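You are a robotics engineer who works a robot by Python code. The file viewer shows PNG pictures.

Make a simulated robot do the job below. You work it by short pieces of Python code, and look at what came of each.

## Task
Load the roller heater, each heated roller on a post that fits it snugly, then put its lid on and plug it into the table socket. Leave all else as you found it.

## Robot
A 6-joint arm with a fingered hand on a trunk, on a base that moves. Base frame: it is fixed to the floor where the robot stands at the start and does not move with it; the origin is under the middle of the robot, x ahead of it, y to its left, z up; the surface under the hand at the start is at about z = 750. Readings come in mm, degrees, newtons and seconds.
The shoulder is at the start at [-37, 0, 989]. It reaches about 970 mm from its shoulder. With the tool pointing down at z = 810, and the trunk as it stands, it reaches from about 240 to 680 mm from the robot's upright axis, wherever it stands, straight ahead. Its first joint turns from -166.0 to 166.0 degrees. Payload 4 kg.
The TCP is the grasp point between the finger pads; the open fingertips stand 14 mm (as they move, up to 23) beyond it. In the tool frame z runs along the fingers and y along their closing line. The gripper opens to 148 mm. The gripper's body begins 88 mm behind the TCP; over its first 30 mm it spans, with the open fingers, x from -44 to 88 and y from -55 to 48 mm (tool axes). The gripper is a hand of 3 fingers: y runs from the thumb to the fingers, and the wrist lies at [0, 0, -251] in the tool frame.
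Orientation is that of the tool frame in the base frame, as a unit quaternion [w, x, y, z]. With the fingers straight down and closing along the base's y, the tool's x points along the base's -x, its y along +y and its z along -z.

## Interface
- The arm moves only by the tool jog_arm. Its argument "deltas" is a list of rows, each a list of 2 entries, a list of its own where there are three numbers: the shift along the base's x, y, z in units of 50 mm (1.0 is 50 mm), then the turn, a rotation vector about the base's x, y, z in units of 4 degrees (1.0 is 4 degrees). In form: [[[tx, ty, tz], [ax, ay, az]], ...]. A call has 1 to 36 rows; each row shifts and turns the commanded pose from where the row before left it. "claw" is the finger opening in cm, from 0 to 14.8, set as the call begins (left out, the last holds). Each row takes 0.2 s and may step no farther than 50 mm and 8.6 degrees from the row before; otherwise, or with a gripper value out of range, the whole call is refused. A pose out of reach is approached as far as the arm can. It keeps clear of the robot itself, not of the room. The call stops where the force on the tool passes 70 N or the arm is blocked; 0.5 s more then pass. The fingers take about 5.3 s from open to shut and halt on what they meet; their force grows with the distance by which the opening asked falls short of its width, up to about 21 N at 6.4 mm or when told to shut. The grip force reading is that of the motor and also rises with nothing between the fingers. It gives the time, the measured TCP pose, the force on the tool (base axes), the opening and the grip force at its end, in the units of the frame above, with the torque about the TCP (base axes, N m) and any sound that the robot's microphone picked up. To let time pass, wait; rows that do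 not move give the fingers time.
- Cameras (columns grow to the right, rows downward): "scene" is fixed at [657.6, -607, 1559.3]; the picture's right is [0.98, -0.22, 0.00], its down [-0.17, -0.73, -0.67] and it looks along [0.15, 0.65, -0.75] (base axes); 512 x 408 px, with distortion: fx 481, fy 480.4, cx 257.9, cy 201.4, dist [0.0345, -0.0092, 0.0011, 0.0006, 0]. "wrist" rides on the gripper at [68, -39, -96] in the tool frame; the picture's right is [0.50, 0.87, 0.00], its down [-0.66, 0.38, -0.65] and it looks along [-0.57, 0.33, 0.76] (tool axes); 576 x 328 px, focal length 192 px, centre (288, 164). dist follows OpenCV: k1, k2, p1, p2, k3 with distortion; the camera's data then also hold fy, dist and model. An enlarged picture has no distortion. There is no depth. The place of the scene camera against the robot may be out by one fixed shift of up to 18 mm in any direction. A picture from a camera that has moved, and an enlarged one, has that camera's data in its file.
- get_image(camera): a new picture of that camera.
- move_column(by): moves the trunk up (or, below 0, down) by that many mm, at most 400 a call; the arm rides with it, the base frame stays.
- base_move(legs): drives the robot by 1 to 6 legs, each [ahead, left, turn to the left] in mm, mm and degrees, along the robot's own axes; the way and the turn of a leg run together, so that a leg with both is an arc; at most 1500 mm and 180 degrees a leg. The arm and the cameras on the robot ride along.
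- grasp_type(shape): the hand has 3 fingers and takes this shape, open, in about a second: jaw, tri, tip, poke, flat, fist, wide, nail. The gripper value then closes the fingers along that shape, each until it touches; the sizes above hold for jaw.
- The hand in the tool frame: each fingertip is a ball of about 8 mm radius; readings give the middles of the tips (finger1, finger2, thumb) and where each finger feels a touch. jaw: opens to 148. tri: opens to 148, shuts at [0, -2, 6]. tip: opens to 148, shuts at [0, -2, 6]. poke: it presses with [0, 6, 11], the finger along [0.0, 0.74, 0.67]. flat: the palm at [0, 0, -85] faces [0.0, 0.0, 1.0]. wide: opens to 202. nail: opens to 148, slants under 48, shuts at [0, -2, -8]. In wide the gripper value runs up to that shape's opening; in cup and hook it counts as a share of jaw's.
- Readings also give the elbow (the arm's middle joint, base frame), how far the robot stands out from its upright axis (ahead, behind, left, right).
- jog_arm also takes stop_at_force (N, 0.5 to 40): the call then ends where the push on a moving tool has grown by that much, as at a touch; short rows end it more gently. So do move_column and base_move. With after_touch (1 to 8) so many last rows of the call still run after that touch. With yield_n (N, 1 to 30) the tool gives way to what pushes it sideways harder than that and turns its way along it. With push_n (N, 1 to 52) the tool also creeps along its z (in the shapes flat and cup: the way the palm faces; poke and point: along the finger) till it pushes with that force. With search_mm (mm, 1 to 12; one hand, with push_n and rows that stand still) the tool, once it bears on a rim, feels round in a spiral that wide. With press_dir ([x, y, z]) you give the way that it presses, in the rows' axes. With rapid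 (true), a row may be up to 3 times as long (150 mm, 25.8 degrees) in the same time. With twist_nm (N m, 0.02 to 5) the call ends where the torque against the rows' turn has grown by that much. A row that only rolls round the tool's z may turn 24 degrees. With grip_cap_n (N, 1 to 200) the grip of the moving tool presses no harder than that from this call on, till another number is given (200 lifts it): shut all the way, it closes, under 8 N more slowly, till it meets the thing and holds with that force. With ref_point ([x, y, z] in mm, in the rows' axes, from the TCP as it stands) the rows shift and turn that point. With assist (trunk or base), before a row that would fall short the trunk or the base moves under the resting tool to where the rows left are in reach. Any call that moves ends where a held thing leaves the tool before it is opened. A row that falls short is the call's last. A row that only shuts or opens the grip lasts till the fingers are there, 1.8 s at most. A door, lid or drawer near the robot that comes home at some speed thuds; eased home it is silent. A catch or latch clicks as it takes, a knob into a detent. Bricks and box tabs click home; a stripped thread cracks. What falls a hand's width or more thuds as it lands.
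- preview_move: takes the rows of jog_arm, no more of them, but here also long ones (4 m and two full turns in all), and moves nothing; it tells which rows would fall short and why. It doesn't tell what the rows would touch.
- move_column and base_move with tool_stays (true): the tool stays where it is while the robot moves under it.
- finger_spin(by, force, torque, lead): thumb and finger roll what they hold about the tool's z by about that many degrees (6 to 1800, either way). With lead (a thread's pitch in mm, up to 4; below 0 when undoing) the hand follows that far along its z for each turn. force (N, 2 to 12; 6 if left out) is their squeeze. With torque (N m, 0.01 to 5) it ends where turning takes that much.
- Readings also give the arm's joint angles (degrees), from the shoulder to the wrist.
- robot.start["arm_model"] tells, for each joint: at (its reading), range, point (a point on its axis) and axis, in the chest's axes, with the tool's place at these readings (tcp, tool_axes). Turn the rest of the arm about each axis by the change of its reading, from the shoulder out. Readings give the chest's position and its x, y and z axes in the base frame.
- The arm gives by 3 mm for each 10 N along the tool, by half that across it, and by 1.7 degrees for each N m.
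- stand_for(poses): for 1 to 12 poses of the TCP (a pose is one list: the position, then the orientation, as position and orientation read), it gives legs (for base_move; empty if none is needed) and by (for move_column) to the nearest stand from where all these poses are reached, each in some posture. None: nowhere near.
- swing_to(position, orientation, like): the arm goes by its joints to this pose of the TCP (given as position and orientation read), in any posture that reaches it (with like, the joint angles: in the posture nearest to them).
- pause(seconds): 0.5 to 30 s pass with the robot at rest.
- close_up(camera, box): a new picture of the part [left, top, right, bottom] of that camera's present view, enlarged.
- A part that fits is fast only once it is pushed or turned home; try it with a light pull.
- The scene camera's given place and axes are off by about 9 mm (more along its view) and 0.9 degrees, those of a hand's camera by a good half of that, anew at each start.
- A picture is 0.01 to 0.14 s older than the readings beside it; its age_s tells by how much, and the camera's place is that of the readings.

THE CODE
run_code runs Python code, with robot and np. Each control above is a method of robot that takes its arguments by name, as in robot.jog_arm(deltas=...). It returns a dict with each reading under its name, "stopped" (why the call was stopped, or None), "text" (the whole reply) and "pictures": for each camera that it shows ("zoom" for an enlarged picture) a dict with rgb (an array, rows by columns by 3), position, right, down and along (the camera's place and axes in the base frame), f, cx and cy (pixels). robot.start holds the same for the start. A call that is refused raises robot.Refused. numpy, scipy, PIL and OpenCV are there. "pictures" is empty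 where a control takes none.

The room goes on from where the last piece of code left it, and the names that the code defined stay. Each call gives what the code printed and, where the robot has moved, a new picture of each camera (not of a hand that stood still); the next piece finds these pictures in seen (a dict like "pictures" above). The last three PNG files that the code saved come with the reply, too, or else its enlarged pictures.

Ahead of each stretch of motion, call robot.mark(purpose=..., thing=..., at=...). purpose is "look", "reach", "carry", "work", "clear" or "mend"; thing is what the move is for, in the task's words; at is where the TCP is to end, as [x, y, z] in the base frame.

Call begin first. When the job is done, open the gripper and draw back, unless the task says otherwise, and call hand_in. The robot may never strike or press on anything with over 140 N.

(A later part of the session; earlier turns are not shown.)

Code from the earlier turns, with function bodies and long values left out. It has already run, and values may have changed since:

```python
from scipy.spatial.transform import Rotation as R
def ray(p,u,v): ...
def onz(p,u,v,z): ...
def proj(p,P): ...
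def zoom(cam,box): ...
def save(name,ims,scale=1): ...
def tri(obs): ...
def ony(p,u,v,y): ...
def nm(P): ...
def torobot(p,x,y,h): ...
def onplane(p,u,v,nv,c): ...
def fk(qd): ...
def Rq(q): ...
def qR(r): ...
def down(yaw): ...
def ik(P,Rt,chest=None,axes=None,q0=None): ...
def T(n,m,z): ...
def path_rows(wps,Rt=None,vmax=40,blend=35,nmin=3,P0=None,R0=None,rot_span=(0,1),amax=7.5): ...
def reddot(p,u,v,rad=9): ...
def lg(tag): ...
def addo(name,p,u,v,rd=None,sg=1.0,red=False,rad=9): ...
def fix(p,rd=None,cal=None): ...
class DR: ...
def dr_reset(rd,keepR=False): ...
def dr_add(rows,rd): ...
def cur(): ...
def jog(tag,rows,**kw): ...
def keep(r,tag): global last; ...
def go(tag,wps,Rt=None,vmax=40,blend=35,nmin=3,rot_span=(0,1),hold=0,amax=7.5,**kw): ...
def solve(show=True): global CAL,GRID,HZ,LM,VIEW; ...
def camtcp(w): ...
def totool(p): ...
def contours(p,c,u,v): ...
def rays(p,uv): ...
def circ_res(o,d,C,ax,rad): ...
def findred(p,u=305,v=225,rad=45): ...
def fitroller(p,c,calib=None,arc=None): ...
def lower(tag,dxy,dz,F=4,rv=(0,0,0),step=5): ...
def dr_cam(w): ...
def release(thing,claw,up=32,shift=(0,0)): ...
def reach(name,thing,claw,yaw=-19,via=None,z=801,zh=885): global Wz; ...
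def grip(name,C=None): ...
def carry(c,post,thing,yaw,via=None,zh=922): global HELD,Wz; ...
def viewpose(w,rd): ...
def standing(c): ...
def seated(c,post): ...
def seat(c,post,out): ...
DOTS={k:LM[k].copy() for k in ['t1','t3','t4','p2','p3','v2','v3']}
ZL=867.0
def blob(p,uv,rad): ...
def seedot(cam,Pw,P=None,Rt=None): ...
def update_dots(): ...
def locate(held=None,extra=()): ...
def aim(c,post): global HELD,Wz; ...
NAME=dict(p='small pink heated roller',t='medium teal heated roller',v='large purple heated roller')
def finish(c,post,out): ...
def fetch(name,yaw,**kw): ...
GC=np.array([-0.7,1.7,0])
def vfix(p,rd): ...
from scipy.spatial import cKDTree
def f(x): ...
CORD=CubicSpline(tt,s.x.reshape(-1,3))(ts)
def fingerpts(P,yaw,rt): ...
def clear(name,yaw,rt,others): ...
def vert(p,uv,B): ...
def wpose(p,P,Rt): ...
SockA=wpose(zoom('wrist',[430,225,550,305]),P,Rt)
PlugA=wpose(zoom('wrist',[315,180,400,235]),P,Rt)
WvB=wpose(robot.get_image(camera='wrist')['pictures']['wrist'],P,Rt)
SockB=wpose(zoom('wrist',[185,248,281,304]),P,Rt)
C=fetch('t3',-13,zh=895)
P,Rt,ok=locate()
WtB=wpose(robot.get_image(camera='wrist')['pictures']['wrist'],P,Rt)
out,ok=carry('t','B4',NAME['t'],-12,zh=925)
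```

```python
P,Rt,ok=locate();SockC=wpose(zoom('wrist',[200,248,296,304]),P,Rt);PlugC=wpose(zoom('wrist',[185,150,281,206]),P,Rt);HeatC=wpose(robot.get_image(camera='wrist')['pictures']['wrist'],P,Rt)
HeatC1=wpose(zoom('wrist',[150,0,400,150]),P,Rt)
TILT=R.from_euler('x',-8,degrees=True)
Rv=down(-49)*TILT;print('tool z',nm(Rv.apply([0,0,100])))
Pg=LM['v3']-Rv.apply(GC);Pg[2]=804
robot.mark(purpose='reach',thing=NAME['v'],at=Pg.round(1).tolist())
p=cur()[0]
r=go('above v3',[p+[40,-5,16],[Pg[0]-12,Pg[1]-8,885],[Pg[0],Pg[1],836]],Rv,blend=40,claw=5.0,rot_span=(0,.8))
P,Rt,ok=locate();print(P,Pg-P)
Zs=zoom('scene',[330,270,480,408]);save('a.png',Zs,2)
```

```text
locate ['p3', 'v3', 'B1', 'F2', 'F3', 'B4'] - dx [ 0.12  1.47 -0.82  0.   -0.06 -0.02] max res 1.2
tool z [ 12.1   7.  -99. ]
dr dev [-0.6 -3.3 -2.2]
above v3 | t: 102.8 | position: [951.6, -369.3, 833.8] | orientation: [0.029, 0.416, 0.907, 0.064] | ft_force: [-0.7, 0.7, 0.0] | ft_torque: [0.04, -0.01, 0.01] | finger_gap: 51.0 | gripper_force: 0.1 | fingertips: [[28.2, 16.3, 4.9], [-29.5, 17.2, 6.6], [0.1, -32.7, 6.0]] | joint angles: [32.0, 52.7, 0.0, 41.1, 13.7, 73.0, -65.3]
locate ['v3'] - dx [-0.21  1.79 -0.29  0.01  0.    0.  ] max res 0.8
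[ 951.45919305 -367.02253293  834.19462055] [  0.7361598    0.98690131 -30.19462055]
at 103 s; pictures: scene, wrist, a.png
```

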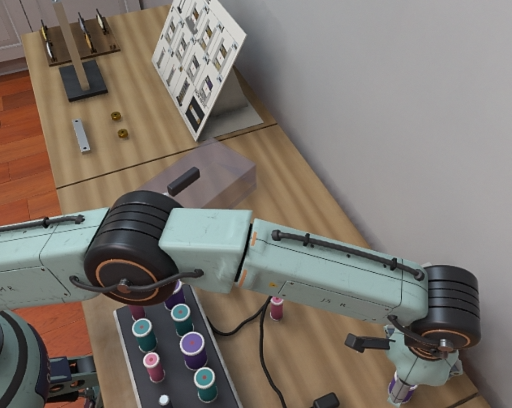

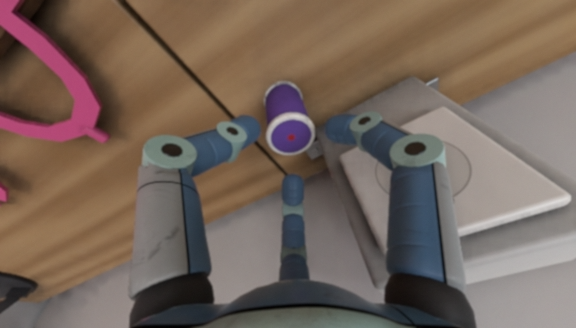

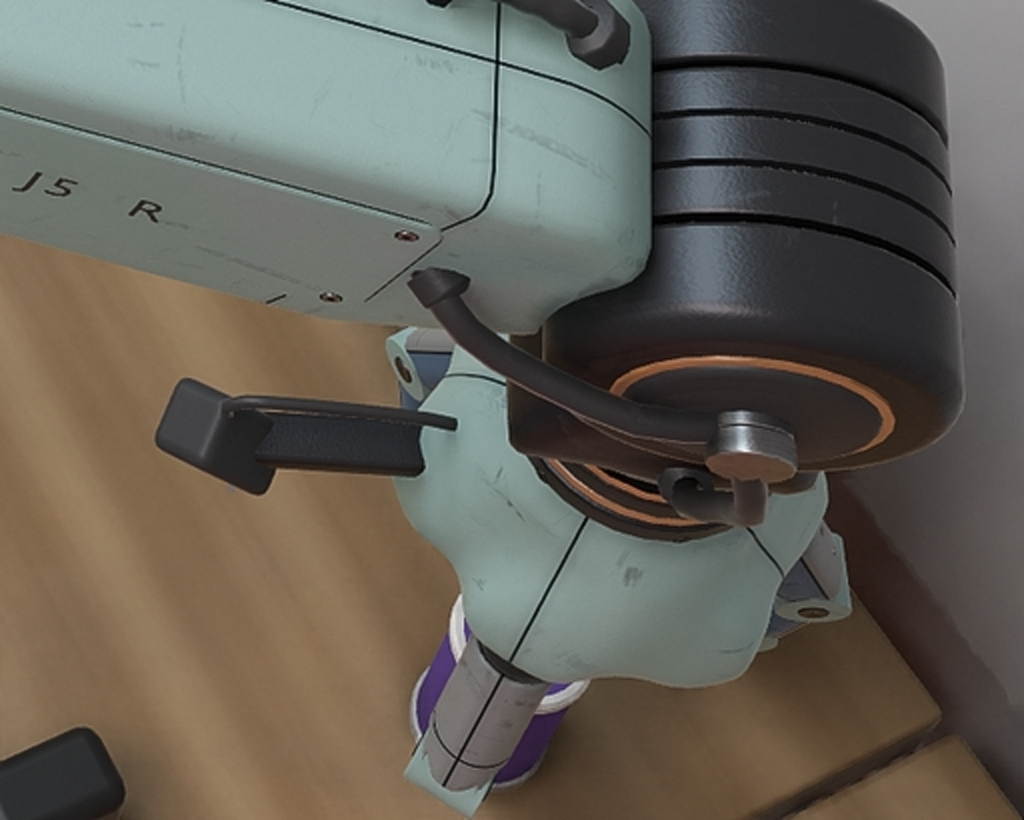

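```python
SockD=wpose(zoom('wrist',[310,70,576,290]),P,Rt)
r=lower('at v3',(0.1,0.5),30,F=5)
assert not r['stopped']
P,Rt,ok=locate();print(P);DOTS.pop('v3');update_dots()
grip('v3')
Wz=zoom('wrist',[213,95,363,200]);dr_cam(Wz);HELD=fitroller(Wz,'v');print(cur()[1].apply(HELD[2]));save('a.png',Wz,2)
```

```text
dr dev [0.8 0.  1. ]
at v3 | t: 104.5 | position: [952.9, -366.6, 806.3] | orientation: [0.03, 0.415, 0.907, 0.064] | ft_force: [0.0, 0.5, -0.3] | ft_torque: [0.02, -0.01, -0.02] | finger_gap: 51.0 | gripper_force: 0.0 | fingertips: [[28.2, 16.3, 4.9], [-29.5, 17.2, 6.6], [0.1, -32.7, 6.0]] | joint angles: [31.5, 54.2, 0.0, 42.7, 13.9, 69.8, -65.6]
stopped: None
locate ['v3'] - dx [ 0.38  1.63  0.17 -0.    0.    0.  ] max res 0.6
[ 952.9131529  -364.51006938  805.60899181]
F2 [0.2 0.8] B2 [0.3 0.7] F3 [-0.3  0.2] B3 [0.7 0.2] B4 [ 0.2 -0.6] 
dr dev [0.3 0.1 1.1]
grip v3 | t: 106.0 | position: [952.6, -366.5, 806.6] | orientation: [0.03, 0.415, 0.907, 0.064] | ft_force: [0.3, -0.3, 0.2] | mean force: [0.06, -0.12, 0.21] | ft_torque: [-0.02, 0.02, 0.02] | finger_gap: 33.1 | gripper_force: 9.5 | fingertips: [[20.9, 11.9, 5.2], [-21.1, 11.7, 5.9], [-0.5, -23.9, 6.4]] | touch: [[17.1, 8.9, 4.2], [-17.0, 10.0, 4.9], [0.7, -17.1, 5.8]] | joint angles: [31.5, 54.0, 0.0, 43.0, 13.8, 69.7, -65.6]
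top [-1.39  2.78 -5.58] bottom [-0.75 -3.68 55.08] tilt [ 0.6 -6.1] rms 0.09
[ 0.01952404  0.02987333 -0.999363  ]
at 106 s; pictures: scene, wrist, a.png
```

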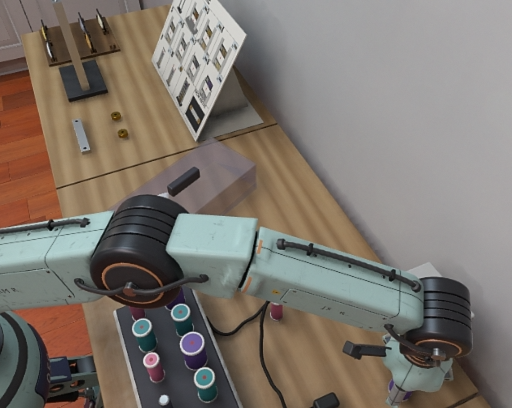

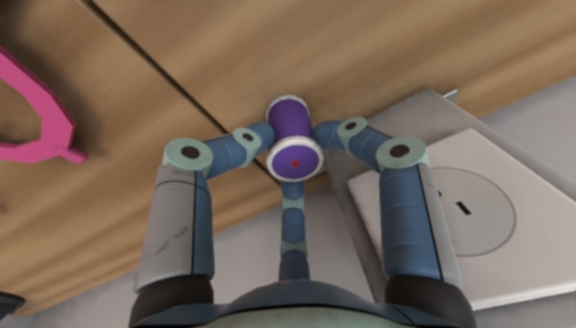

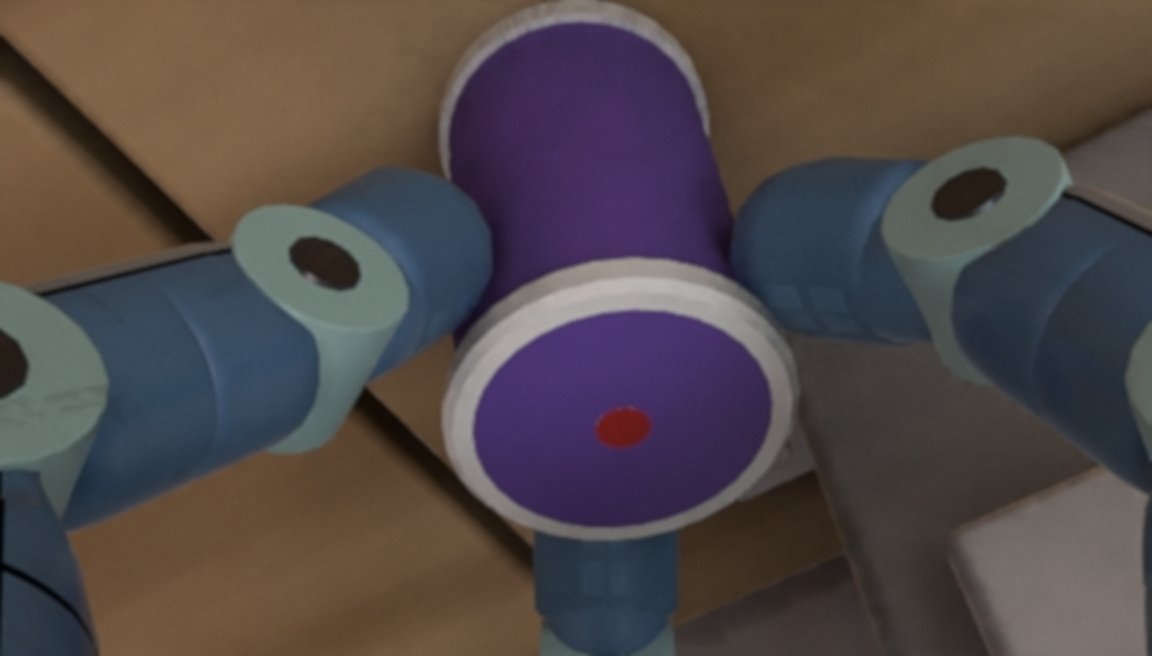

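```python
Rt=down(-17)*R.from_euler('x',-5.5,degrees=True);P=LM['B5']-Rt.apply(HELD[1]);P[2]=928
robot.mark(purpose='carry',thing=NAME['v'],at=[round(float(P[0]),1),round(float(P[1]),1),860.0])
p=cur()[0]
r=go('over B5',[p+[-8,-5,60],P+[80,0,8],P],Rt,blend=45,hold=1,rot_span=(.3,1))
out,ok=aim('v','B5')
P,Rt,_=locate();WB5=wpose(robot.get_image(camera='wrist')['pictures']['wrist'],P,Rt);save('b.png',WB5,2)
```

```text
dr dev [-1.5  0.9 -1.1]
over B5 | t: 109.0 | position: [652.4, -373.4, 927.0] | orientation: [0.007, 0.148, 0.988, 0.049] | ft_force: [-0.1, 1.3, -1.2] | ft_torque: [-0.02, -0.02, 0.01] | finger_gap: 33.1 | gripper_force: 9.5 | fingertips: [[20.9, 11.9, 5.2], [-21.0, 12.6, 5.5], [-0.5, -23.9, 6.4]] | touch: [[17.3, 9.7, 5.2], [-16.1, 10.5, 5.0], [1.0, -18.0, 5.3]] | joint angles: [48.2, 7.7, 0.0, 108.3, 16.2, 59.3, -119.1]
top [-0.84  3.15 -5.68] bottom [-0.63 -3.48 54.96] tilt [ 0.2 -6.2] rms 0.09
locate ['t4', 'B1', 'F2', 'B2', 'F3', 'B3', 'B4'] - dx [-0.45  1.13 -0.03  0.02 -0.01 -0.02] max res 0.6
tilt fix rv [ 0.45 -0.34  0.  ] corr [  1.73  -1.69 -20.68] ok True
locate ['t4', 'B1', 'F2', 'B2', 'F3', 'B3', 'B4'] - dx [-0.44  1.13 -0.03  0.02 -0.01 -0.02] max res 0.6
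at 109 s; pictures: scene, wrist, a.png, b.png
```

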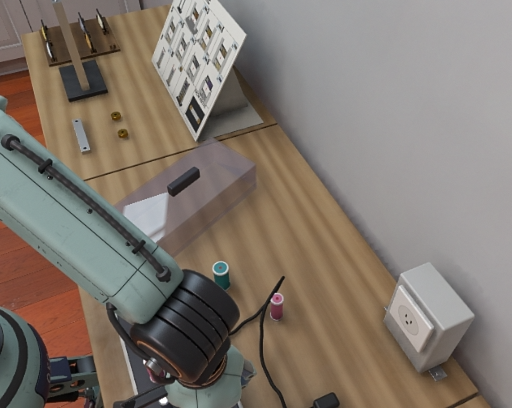

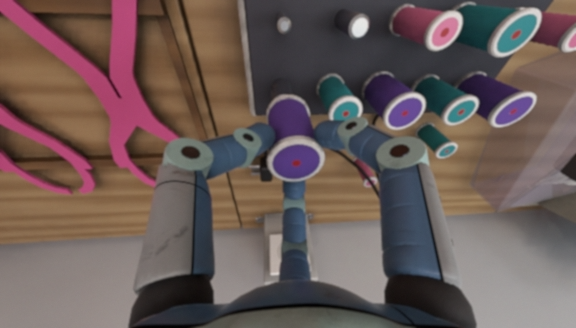

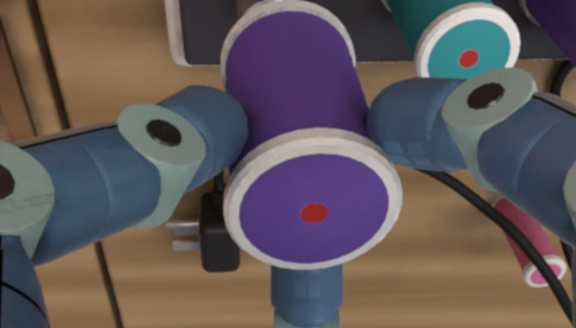

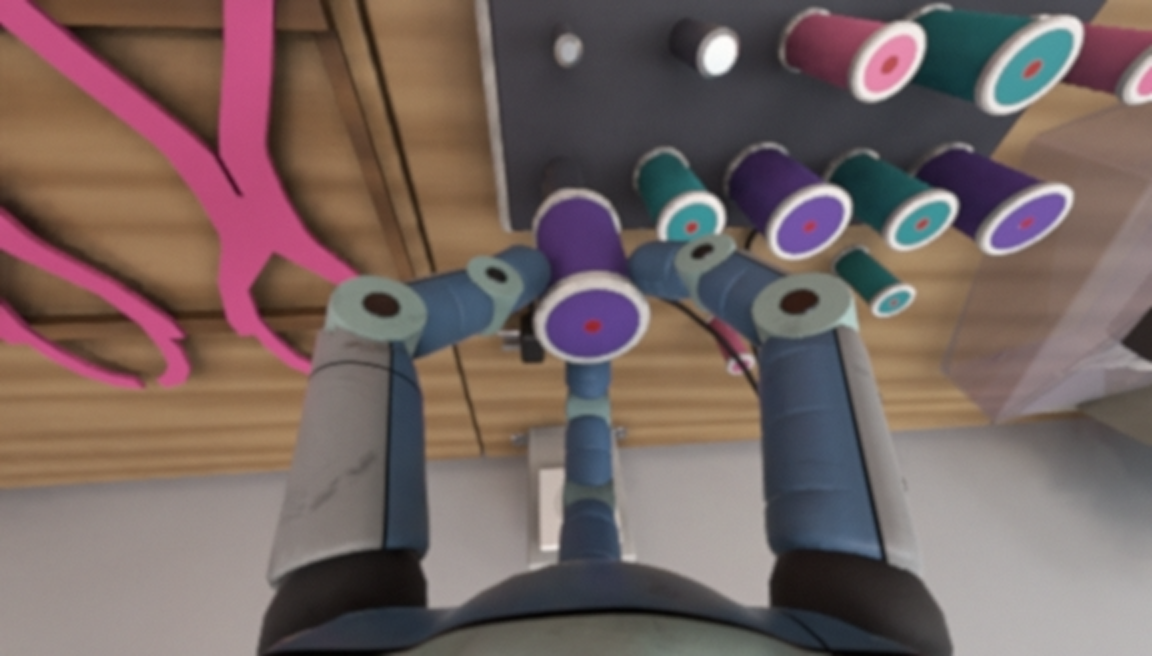

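```python
print(onz(WB5,567/2,50/2,851.2),onz(WB5,719/2,51/2,851.2),LM['F5'],LM['F4'])
HeatD=wpose(zoom('wrist',[160,0,380,130]),P,Rt);PlugD=wpose(zoom('wrist',[220,140,316,196]),P,Rt)
finish('v','B5',out)
P,Rt,_=locate();HeatE=wpose(zoom('wrist',[140,0,400,150]),P,Rt);WE=wpose(robot.get_image(camera='wrist')['pictures']['wrist'],P,Rt);PlugE=wpose(zoom('wrist',[220,150,316,206]),P,Rt)
C=fetch('t4',-62,zh=915,via=[cur()[0]+[10,35,18]])
save('a.png',Wz);save('b.png',HeatE,2);save('c.png',PlugE,2)
```

```text
[ 592.10702708 -386.30462842  851.2       ] [ 580.35591594 -329.5972528   851.2       ] [ 592.5562219  -384.89671977  851.22258587] [ 581.51366201 -328.21786545  851.22258587]
dr dev [-1.3  0.1  0.7]
seat B5 | t: 112.3 | position: [654.0, -375.4, 860.8] | orientation: [0.007, 0.147, 0.988, 0.048] | ft_force: [-2.1, -0.8, 2.6] | ft_torque: [0.03, 0.0, 0.02] | finger_gap: 34.3 | gripper_force: 13.7 | fingertips: [[20.9, 11.9, 5.2], [-19.9, 12.7, 5.6], [0.1, -22.5, 5.6]] | touch: [[16.9, 8.8, 4.7], [-16.7, 9.7, 4.5], [0.6, -18.1, 6.3]] | joint angles: [46.8, 13.5, 0.0, 112.2, 18.1, 49.7, -121.1]
stopped: None
top [-0.61  2.55 -6.16] bottom [-0.57 -3.99 54.49] tilt [ 0.  -6.1] rms 0.09
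roller bottom z 806.5 force [-2.1, -0.8, 2.6]
dr dev [-2.7 -0.5  0.4]
release | t: 114.0 | position: [652.2, -375.9, 892.5] | orientation: [0.007, 0.147, 0.988, 0.049] | ft_force: [-0.8, 0.5, -0.1] | ft_torque: [0.02, 0.01, -0.02] | finger_gap: 49.1 | gripper_force: 0.2 | fingertips: [[27.6, 16.3, 5.5], [-27.0, 16.2, 4.5], [-0.3, -32.0, 5.3]] | joint angles: [47.5, 10.7, 0.0, 110.5, 17.2, 54.1, -120.1]
locate ['t4', 'B1', 'B2', 'F3', 'B3', 'B5'] - dx [ 1.24  1.14 -0.61  0.02 -0.04 -0.12] max res 1.4
dr dev [-0.5  0.4 -0.3]
at t4 | t: 117.0 | position: [700.3, -94.3, 802.5] | orientation: [0.0, 0.516, 0.857, -0.002] | ft_force: [0.6, -0.4, 0.2] | ft_torque: [0.02, 0.0, 0.0] | finger_gap: 44.0 | gripper_force: 0.0 | fingertips: [[24.8, 15.2, 5.8], [-24.7, 14.5, 5.9], [-0.1, -30.8, 5.2]] | joint angles: [2.9, 14.3, 0.0, 118.0, 0.6, 36.3, -21.0]
B1 [0.6 0.5] F1 [-0.6  0.8] F2 [0.2 0.8] B2 [0.3 0.7] F3 [-0.2  0.2] B3 [0.7 0.2] B4 [ 0.2 -0.6] 
standing at [-2.32  1.72 -9.28]
at 117 s; pictures: scene, wrist, a.png, b.png, c.png
```

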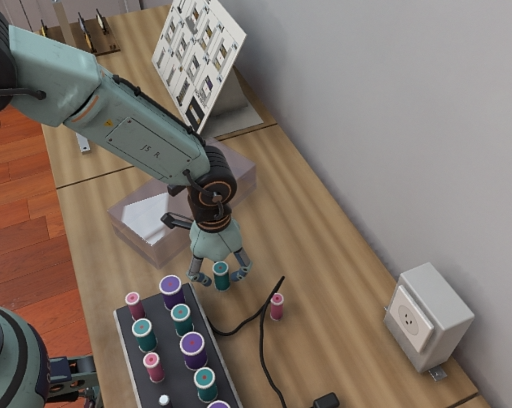

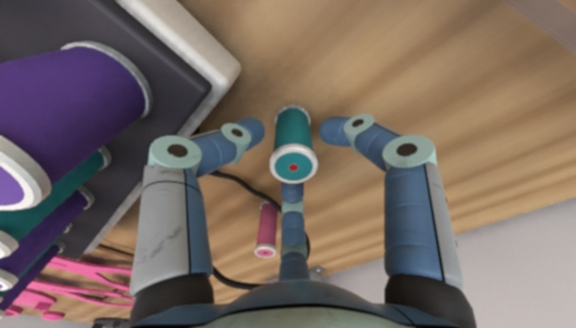

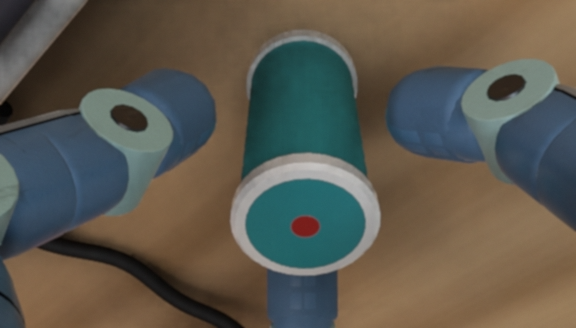

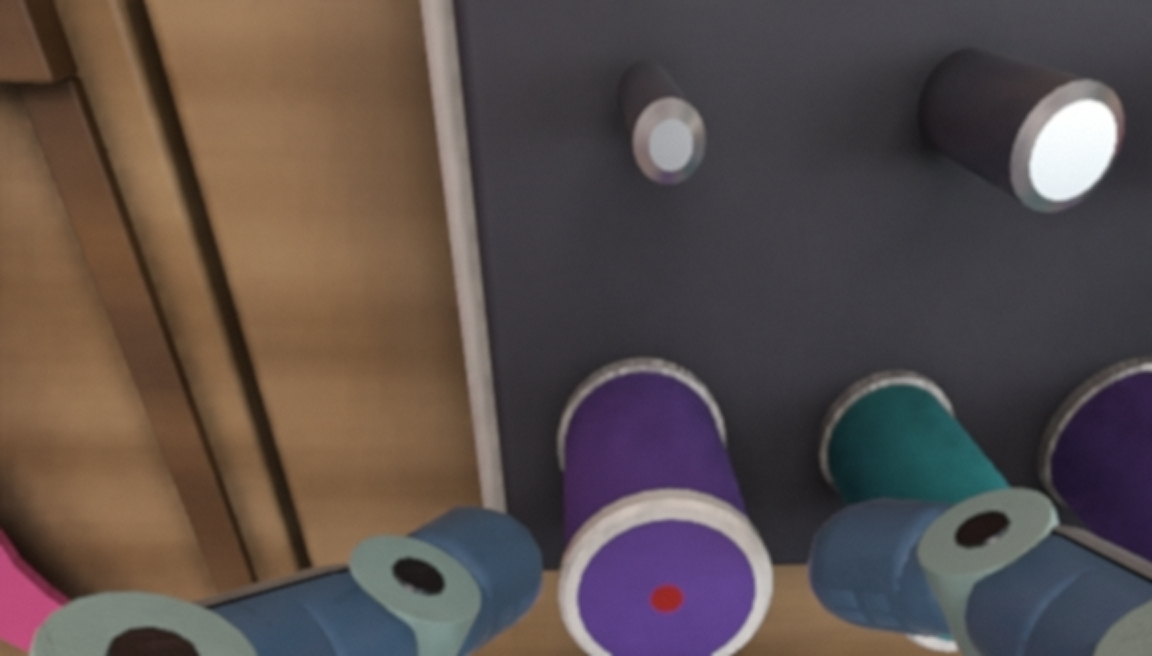

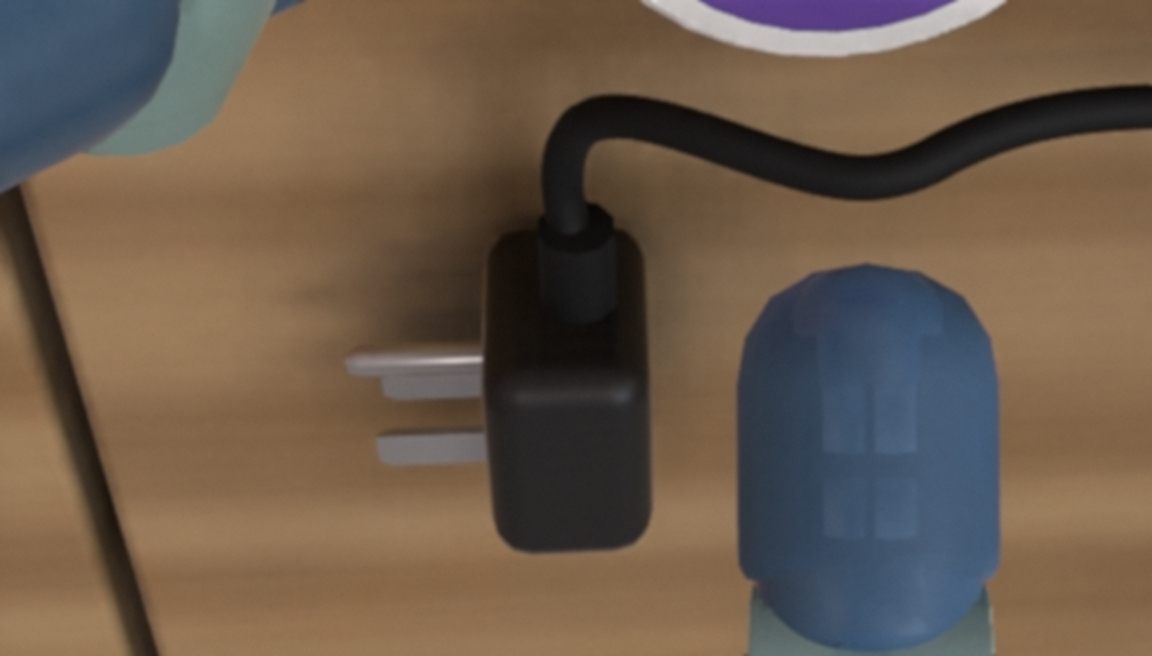

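```python
a5=onz(HeatE,335,73,851.2);a4=onz(HeatE,536.5,75,851.2);print(a5,a4,LM['F5'],LM['F4'])
LM['F5']=(a5+onz(WB5,283.5,25,851.2)+LM['F5'])/3;LM['F4']=(a4+onz(WB5,359.5,25.5,851.2)+LM['F4'])/3
DOTS['B5']=np.r_[LM['B5'][:2]+[0,-.8],ZL]
P,Rt,_=locate();HeatF=wpose(zoom('wrist',[90,0,330,137]),P,Rt)
grip('t4',C)
p=cur()[0]
out,ok=carry('t','F4',NAME['t'],-80,zh=925,via=[[p[0],p[1],942]])
if ok: finish('t','F4',out)
```

```text
[ 592.31364045 -385.81450278  851.2       ] [ 580.94694415 -328.75942981  851.2       ] [ 592.5562219  -384.89671977  851.22258587] [ 581.51366201 -328.21786545  851.22258587]
locate ['p3'] - dx [ 0.54  0.43  0.29 -0.01 -0.01  0.04] max res 0.5
dr dev [-0.1 -1.  -0.3]
grip t4 | t: 118.1 | position: [700.8, -97.1, 802.3] | orientation: [0.001, 0.516, 0.857, -0.003] | ft_force: [-0.3, 0.0, 0.7] | mean force: [-0.08, -0.2, 0.49] | ft_torque: [0.04, -0.03, -0.01] | finger_gap: 26.2 | gripper_force: 9.5 | fingertips: [[17.7, 9.4, 5.8], [-19.2, 10.6, 5.9], [-0.5, -21.1, 6.6]] | touch: [[12.9, 5.8, 6.0], [-14.2, 8.0, 5.4], [0.1, -15.3, 5.7]] | joint angles: [3.1, 14.2, 0.0, 117.9, 0.7, 36.4, -21.2]
top [-1.92  0.61 -8.91] bottom [-1.35  1.02 52.09] tilt [0.5 0.4] rms 0.09
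dr dev [-0.3 -0.7 -0.1]
over F4 | t: 121.2 | position: [579.1, -328.3, 925.0] | orientation: [0.0, 0.643, 0.766, 0.0] | ft_force: [-0.7, 0.4, -0.5] | ft_torque: [0.0, 0.0, 0.0] | finger_gap: 27.2 | gripper_force: 9.3 | fingertips: [[17.3, 8.8, 5.9], [-18.1, 9.8, 4.7], [-0.5, -21.1, 6.6]] | touch: [[13.4, 5.8, 5.5], [-14.2, 7.2, 5.2], [-0.1, -15.8, 4.4]] | joint angles: [45.4, -5.2, 0.0, 125.0, 10.4, 52.6, -50.8]
top [-1.82  0.03 -9.93] bottom [-1.74  1.06 51.06] tilt [0.1 1. ] rms 0.08
locate ['p3', 'B2', 'F3', 'B3', 'B5'] - dx [ 0.45  1.88  0.16  0.08 -0.02 -0.05] max res 1.2
tilt fix rv [-0.33  0.94  0.  ] corr [ -0.26  -1.01 -23.3 ] ok True
seat F4 | t: 125.1 | position: [580.2, -330.0, 856.2] | orientation: [0.0, 0.643, 0.766, -0.001] | ft_force: [-0.1, -0.3, 1.5] | ft_torque: [-0.01, 0.01, 0.01] | finger_gap: 28.2 | gripper_force: 13.5 | fingertips: [[16.2, 8.9, 5.8], [-18.1, 9.8, 4.7], [0.1, -20.7, 4.5]] | touch: [[13.0, 6.1, 5.3], [-14.3, 6.7, 4.3], [-0.3, -16.4, 4.7]] | joint angles: [43.6, 1.9, 0.0, 129.9, 12.1, 40.5, -51.9] | stopped in row 15: the force on the tool changed by as much as was asked; the commanded pose now lies on the row's line, as far along as the tool got
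stopped: stopped in row 15: the force on the tool changed by as much as was asked; the commanded pose now lies on the row's line, as far along as the tool got
top [ -1.77   0.34 -10.25] bottom [-2.01  0.76 50.75] tilt [-0.2  0.4] rms 0.09
roller bottom z 806.1 force [-0.1, -0.3, 1.5]
dr dev [2.1 2.  0.5]
release | t: 126.8 | position: [582.3, -328.0, 888.7] | orientation: [0.0, 0.642, 0.767, -0.001] | ft_force: [-0.7, 0.7, 0.2] | ft_torque: [-0.02, 0.02, -0.03] | finger_gap: 41.9 | gripper_force: 0.0 | fingertips: [[25.8, 13.9, 6.2], [-24.0, 14.6, 4.7], [-0.5, -28.9, 5.8]] | joint angles: [44.4, -1.5, 0.0, 127.8, 11.1, 45.9, -51.2]
at 127 s; pictures: scene, wrist, a.png
```

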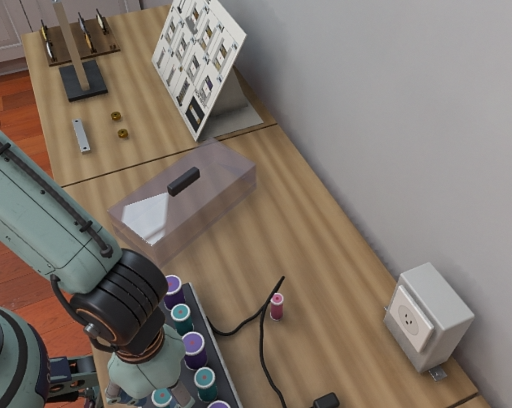

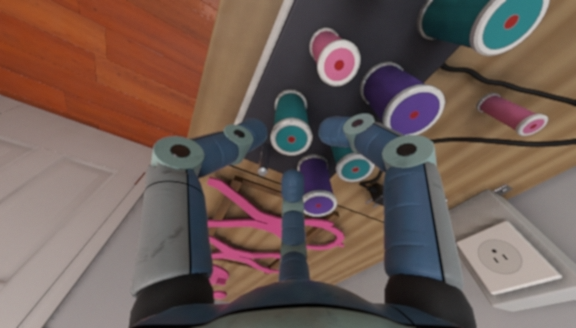

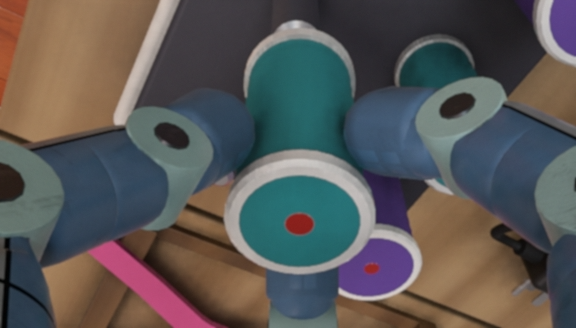

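```python
P,Rt,_=locate();SockE=wpose(zoom('wrist',[445,215,576,300]),P,Rt);HeatG=wpose(zoom('wrist',[190,60,350,190]),P,Rt)
YW=-68;u=np.array([np.cos(np.radians(YW+30)),np.sin(np.radians(YW+30)),0])
Pg=LM['p3']-down(YW).apply(GC);Pg[2]=803
for dd in (75,65,55,45,35,25,15,5,0):
    F=fingerpts(Pg+dd*u,YW,32);print(dd,[round(cKDTree(CORD).query(F[i*24:i*24+24])[0].min()-12.3,1) for i in range(3)])
robot.mark(purpose='reach',thing=NAME['p'],at=Pg.round(1).tolist())
p=cur()[0];A=Pg+72*u
r=go('beside p3',[p+[40,15,18],A+[0,0,92],A,Pg+48*u],down(YW),blend=[40,40,22],claw=4.8,rot_span=(0,.6),vmax=35)
P,Rt,_=locate();print(P,Pg-P)
Wz=zoom('wrist',[168,20,408,190]);dr_cam(Wz);Zs=zoom('scene',[225,250,355,365]);save('a.png',Wz,2);save('b.png',Zs,2)
```

```text
locate ['p3', 'B2', 'F3', 'B3', 'B4', 'B5', 'F4'] - dx [ 0.14  1.08 -0.03  0.03 -0.03 -0.09] max res 1.5
75 [np.float64(39.0), np.float64(105.8), np.float64(37.3)]
65 [np.float64(29.6), np.float64(96.7), np.float64(27.5)]
55 [np.float64(20.1), np.float64(87.8), np.float64(17.9)]
45 [np.float64(10.7), np.float64(79.1), np.float64(8.0)]
35 [np.float64(1.4), np.float64(70.7), np.float64(-1.7)]
25 [np.float64(-7.6), np.float64(62.7), np.float64(-10.4)]
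15 [np.float64(-7.9), np.float64(55.2), np.float64(-3.3)]
5 [np.float64(0.5), np.float64(48.3), np.float64(6.6)]
0 [np.float64(2.6), np.float64(44.5), np.float64(11.4)]
dr dev [-1.9  1.3 -1. ]
beside p3 | t: 129.8 | position: [824.3, -210.9, 802.0] | orientation: [0.0, 0.56, 0.829, 0.001] | ft_force: [0.2, -1.3, -0.3] | ft_torque: [-0.02, 0.01, 0.01] | finger_gap: 48.8 | gripper_force: 0.1 | fingertips: [[27.4, 15.4, 6.1], [-28.0, 15.8, 5.2], [0.3, -32.1, 6.5]] | joint angles: [17.5, 28.8, 0.0, 91.3, 4.8, 48.8, -31.8]
locate ['p3'] - dx [-0.06  1.45 -0.24 -0.01 -0.   -0.02] max res 0.8
[ 824.28422557 -210.16770669  802.34299511] [-35.90500034  27.53621373   0.65700489]
at 130 s; pictures: scene, wrist, a.png, b.png
```

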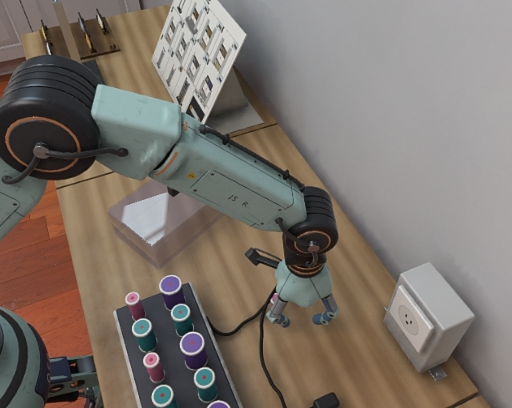

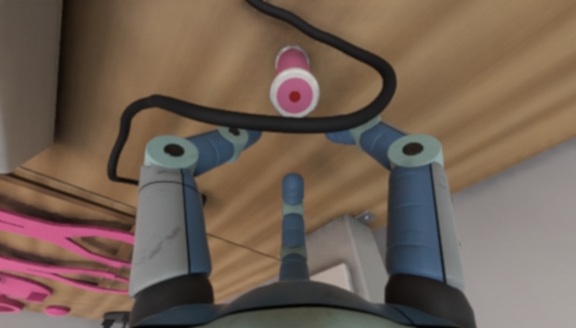

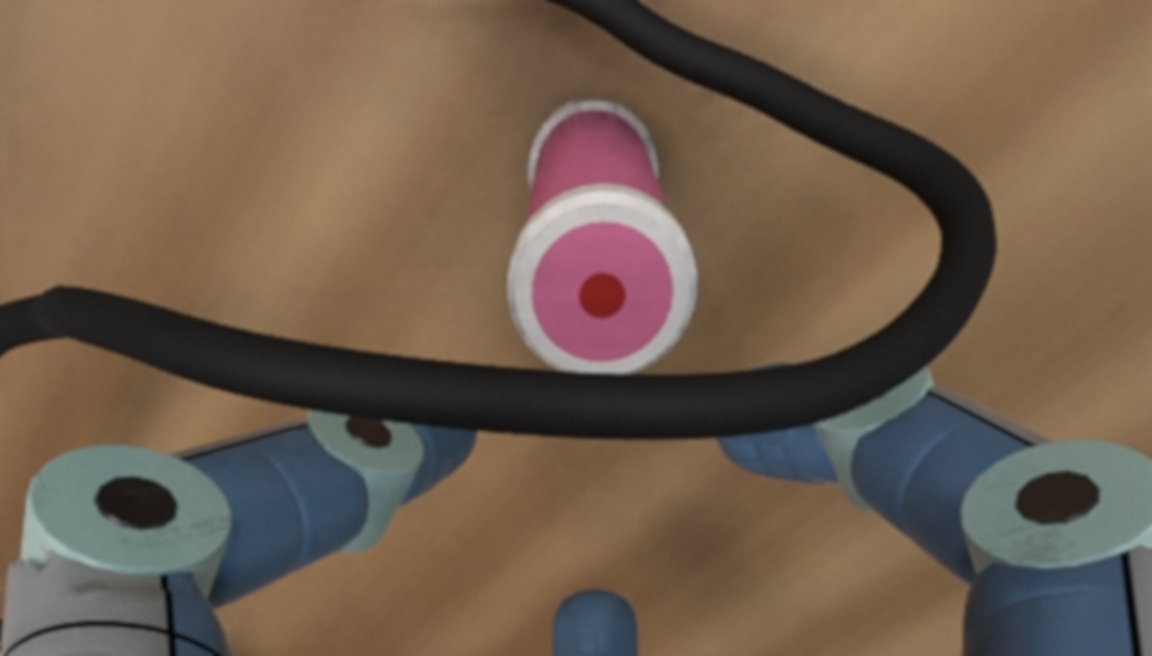

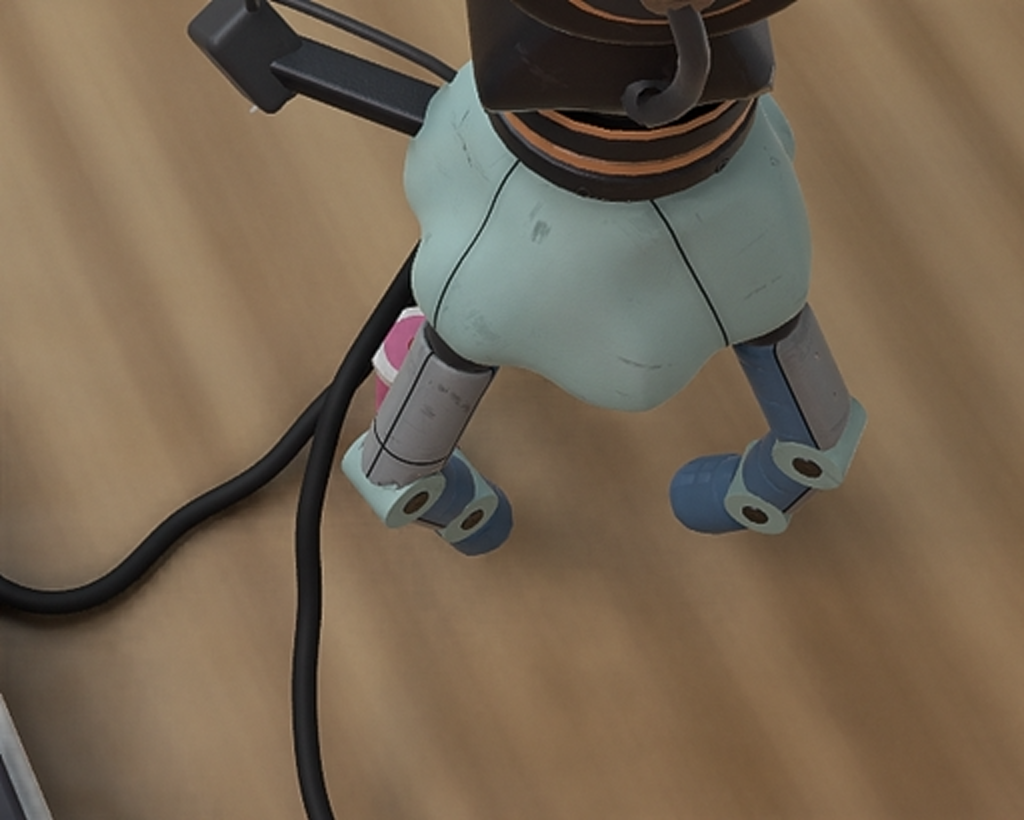

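```python
r=go('at p3',[cur()[0]+(Pg-P)],vmax=9)
Wz=zoom('wrist',[213,95,363,200]);dr_cam(Wz);C=standing('p');DOTS.pop('p3')
Zs=zoom('scene',[205,240,335,355]);save('a.png',robot.get_image(camera='wrist')['pictures']['wrist'],2);save('b.png',Zs,2)
```

```text
dr dev [ 1.3  1.1 -1.7]
at p3 | t: 131.8 | position: [790.7, -183.3, 801.7] | orientation: [-0.001, 0.56, 0.829, 0.001] | ft_force: [-0.2, -1.0, 0.1] | ft_torque: [0.02, 0.02, 0.06] | finger_gap: 48.8 | gripper_force: 0.0 | fingertips: [[27.4, 15.4, 6.1], [-28.0, 15.8, 5.2], [0.3, -32.1, 6.5]] | joint angles: [14.8, 24.1, 0.0, 100.0, 4.5, 44.7, -29.2]
standing at [-0.58  0.25 -8.67]
at 132 s; pictures: scene, wrist, a.png, b.png
```

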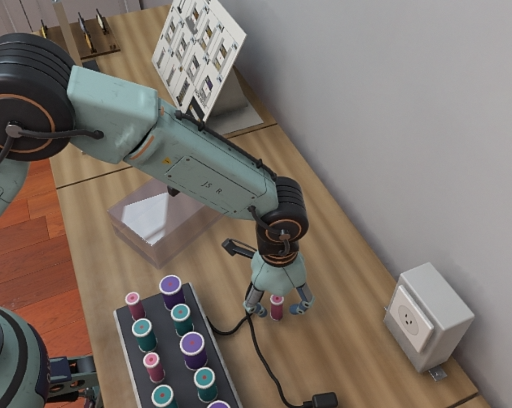

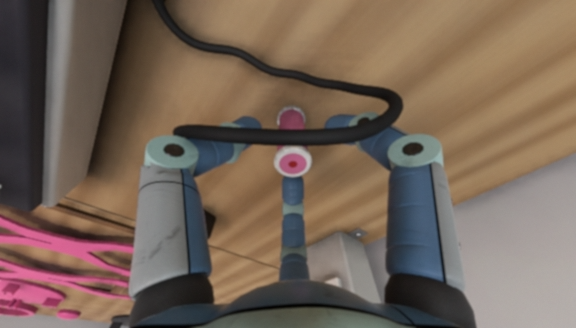

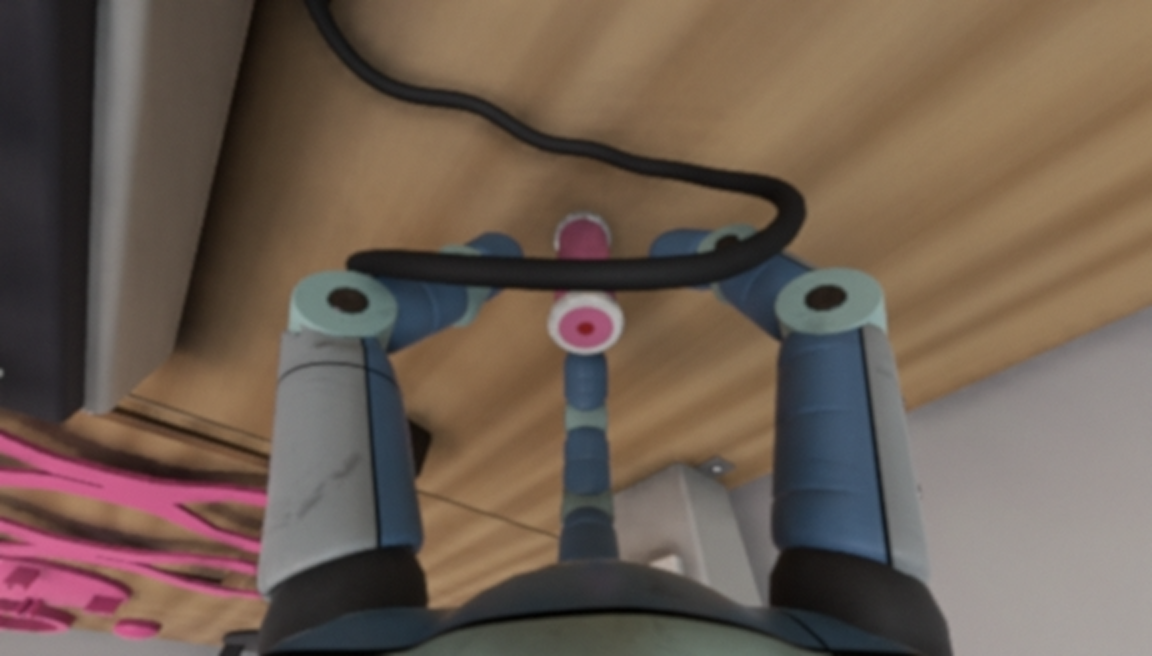

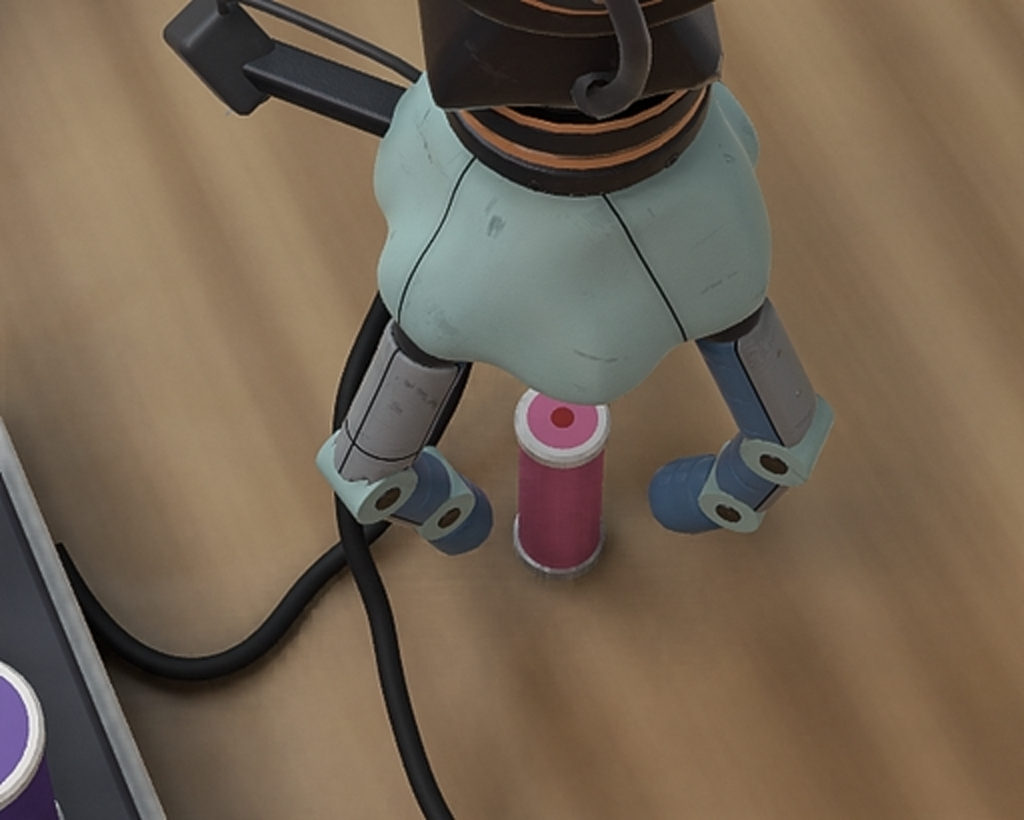

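```python
grip('p3',C)
Rt=down(-80);P=LM['F5']-Rt.apply([-1,1.5,52]);P[2]=925
robot.mark(purpose='carry',thing=NAME['p'],at=[round(float(P[0]),1),round(float(P[1]),1),856.0])
p=cur()[0]
r=go('over F5',[p+[0,0,12],p+38*u+[0,0,35],p+36*u+[-5,-20,130],P+[55,40,11],P],Rt,blend=[8,20,45,45],hold=1,rot_span=(.3,1),vmax=36)
out,ok=aim('p','F5')
P,Rt,_=locate();WF5=wpose(zoom('wrist',[252,85,332,135]),P,Rt);print(proj(WF5,LM['F5'])*2);save('b.png',WF5,2)
```

```text
dr dev [ 1.1  0.8 -1.5]
grip p3 | t: 134.0 | position: [790.7, -183.2, 801.6] | orientation: [-0.001, 0.56, 0.829, 0.001] | ft_force: [0.3, -0.6, 0.3] | mean force: [0.12, -0.19, -0.06] | ft_torque: [-0.02, 0.03, 0.05] | finger_gap: 18.2 | gripper_force: 10.0 | fingertips: [[12.4, 8.4, 6.2], [-16.8, 9.7, 5.3], [-0.5, -16.0, 6.1]] | touch: [[8.2, 4.5, 5.5], [-13.5, 5.3, 6.0], [-1.3, -10.8, 5.9]] | joint angles: [14.8, 24.1, 0.0, 99.9, 4.5, 44.8, -29.2]
dr dev [ 0.  -0.5  1.3]
over F5 | t: 137.4 | position: [590.4, -385.5, 926.1] | orientation: [0.004, 0.642, 0.767, 0.002] | ft_force: [0.4, -0.7, -0.7] | ft_torque: [-0.01, -0.01, 0.05] | finger_gap: 17.1 | gripper_force: 9.4 | fingertips: [[12.9, 7.3, 6.1], [-17.2, 10.5, 6.1], [-0.5, -16.0, 6.1]] | touch: [[7.3, 4.7, 5.5], [-13.5, 6.3, 6.1], [-0.9, -9.9, 6.6]] | joint angles: [51.9, 1.0, 0.0, 118.4, 11.6, 53.6, -57.8]
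top [-3.77  1.49 -9.22] bottom [-1.91  1.05 51.75] tilt [ 1.7 -0.4] rms 0.08
locate ['B3', 'B4', 'F4'] - dx [-0.38  1.7   0.09  0.05  0.    0.02] max res 1.0
tilt fix rv [-1.58 -0.2  -0.  ] corr [  0.53  -0.5  -23.15] ok True
locate ['B3', 'B4', 'F4'] - dx [-0.38  1.7   0.09  0.05  0.    0.02] max res 1.0
[[566.4344802  332.14774197]]
at 137 s; pictures: scene, wrist, a.png, b.png
```

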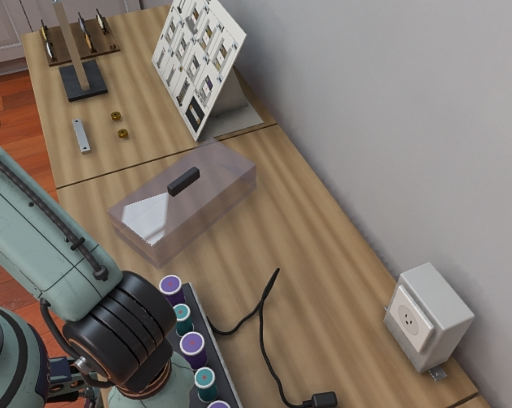

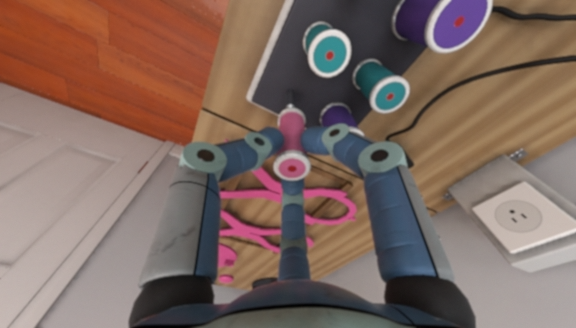

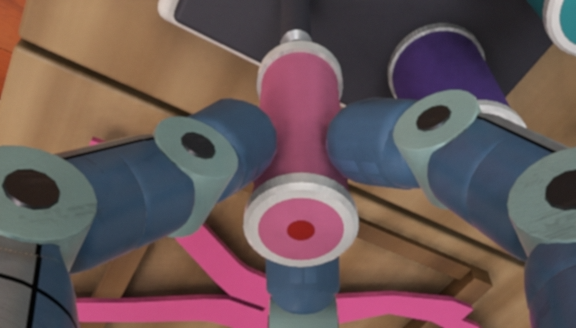

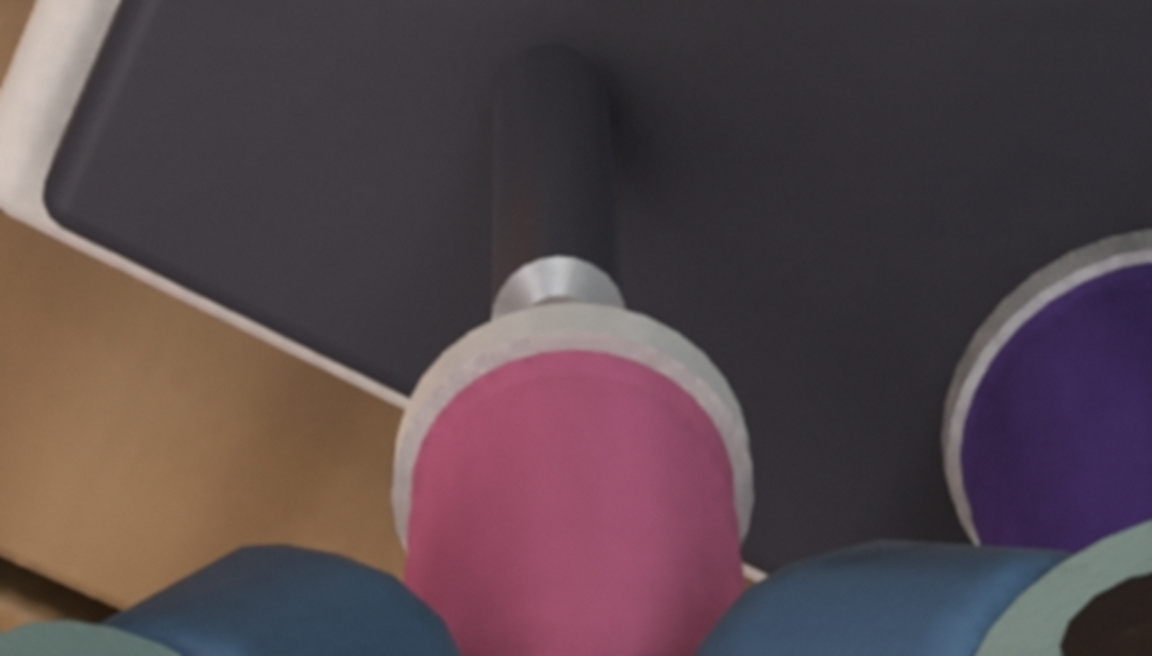

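```python
SockF=wpose(zoom('wrist',[440,170,576,262]),P,Rt);HeatH=wpose(zoom('wrist',[225,0,465,150]),P,Rt)
lower('seat F5',(0.2,0.45),70,F=7,rv=(-1.4,0,0));z=seated('p','F5')
assert z<808
DOTS['F5']=np.r_[LM['F5'][:2],ZL]
release(NAME['p'],3.8)
P,Rt,_=locate();HeatI=wpose(zoom('wrist',[200,30,440,166]),P,Rt)
L1=zoom('scene',[100,185,205,275]);L2=zoom('scene',[170,130,270,215]);L3=zoom('scene',[145,150,230,218])
save('a.png',L1,2);save('b.png',L2,2);save('c.png',L3,2)
```

```text
dr dev [-1.5  0.4  3.4]
seat F5 | t: 140.7 | position: [589.5, -384.1, 858.4] | orientation: [0.009, 0.642, 0.767, -0.009] | ft_force: [-1.9, 0.1, 5.5] | ft_torque: [-0.02, 0.04, 0.02] | finger_gap: 17.2 | gripper_force: 13.1 | fingertips: [[13.0, 8.4, 6.5], [-17.2, 10.5, 6.1], [-0.1, -14.8, 5.6]] | touch: [[7.3, 4.5, 6.6], [-12.9, 6.2, 6.5], [-1.0, -9.8, 5.2]] | joint angles: [49.3, 7.0, 0.0, 123.6, 11.6, 41.4, -56.9]
stopped: None
top [-3.84  1.46 -9.87] bottom [-2.06  1.3  51.11] tilt [ 1.7 -0.1] rms 0.07
roller bottom z 806.6 force [-1.9, 0.1, 5.5]
dr dev [-1.7 -1.   1.8]
release | t: 142.4 | position: [588.8, -385.5, 889.7] | orientation: [0.009, 0.642, 0.767, -0.009] | ft_force: [-0.4, 0.0, -0.1] | ft_torque: [0.02, -0.01, 0.0] | finger_gap: 38.1 | gripper_force: 0.0 | fingertips: [[24.3, 14.1, 6.0], [-22.7, 13.4, 5.9], [-0.2, -26.6, 6.0]] | joint angles: [50.3, 3.8, 0.0, 121.5, 10.7, 46.7, -56.7]
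locate ['B3', 'B4', 'B5', 'F4', 'F5'] - dx [ 0.51  1.39 -0.11  0.04 -0.02 -0.03] max res 1.0
at 142 s; pictures: scene, wrist, a.png, b.png, c.png
```

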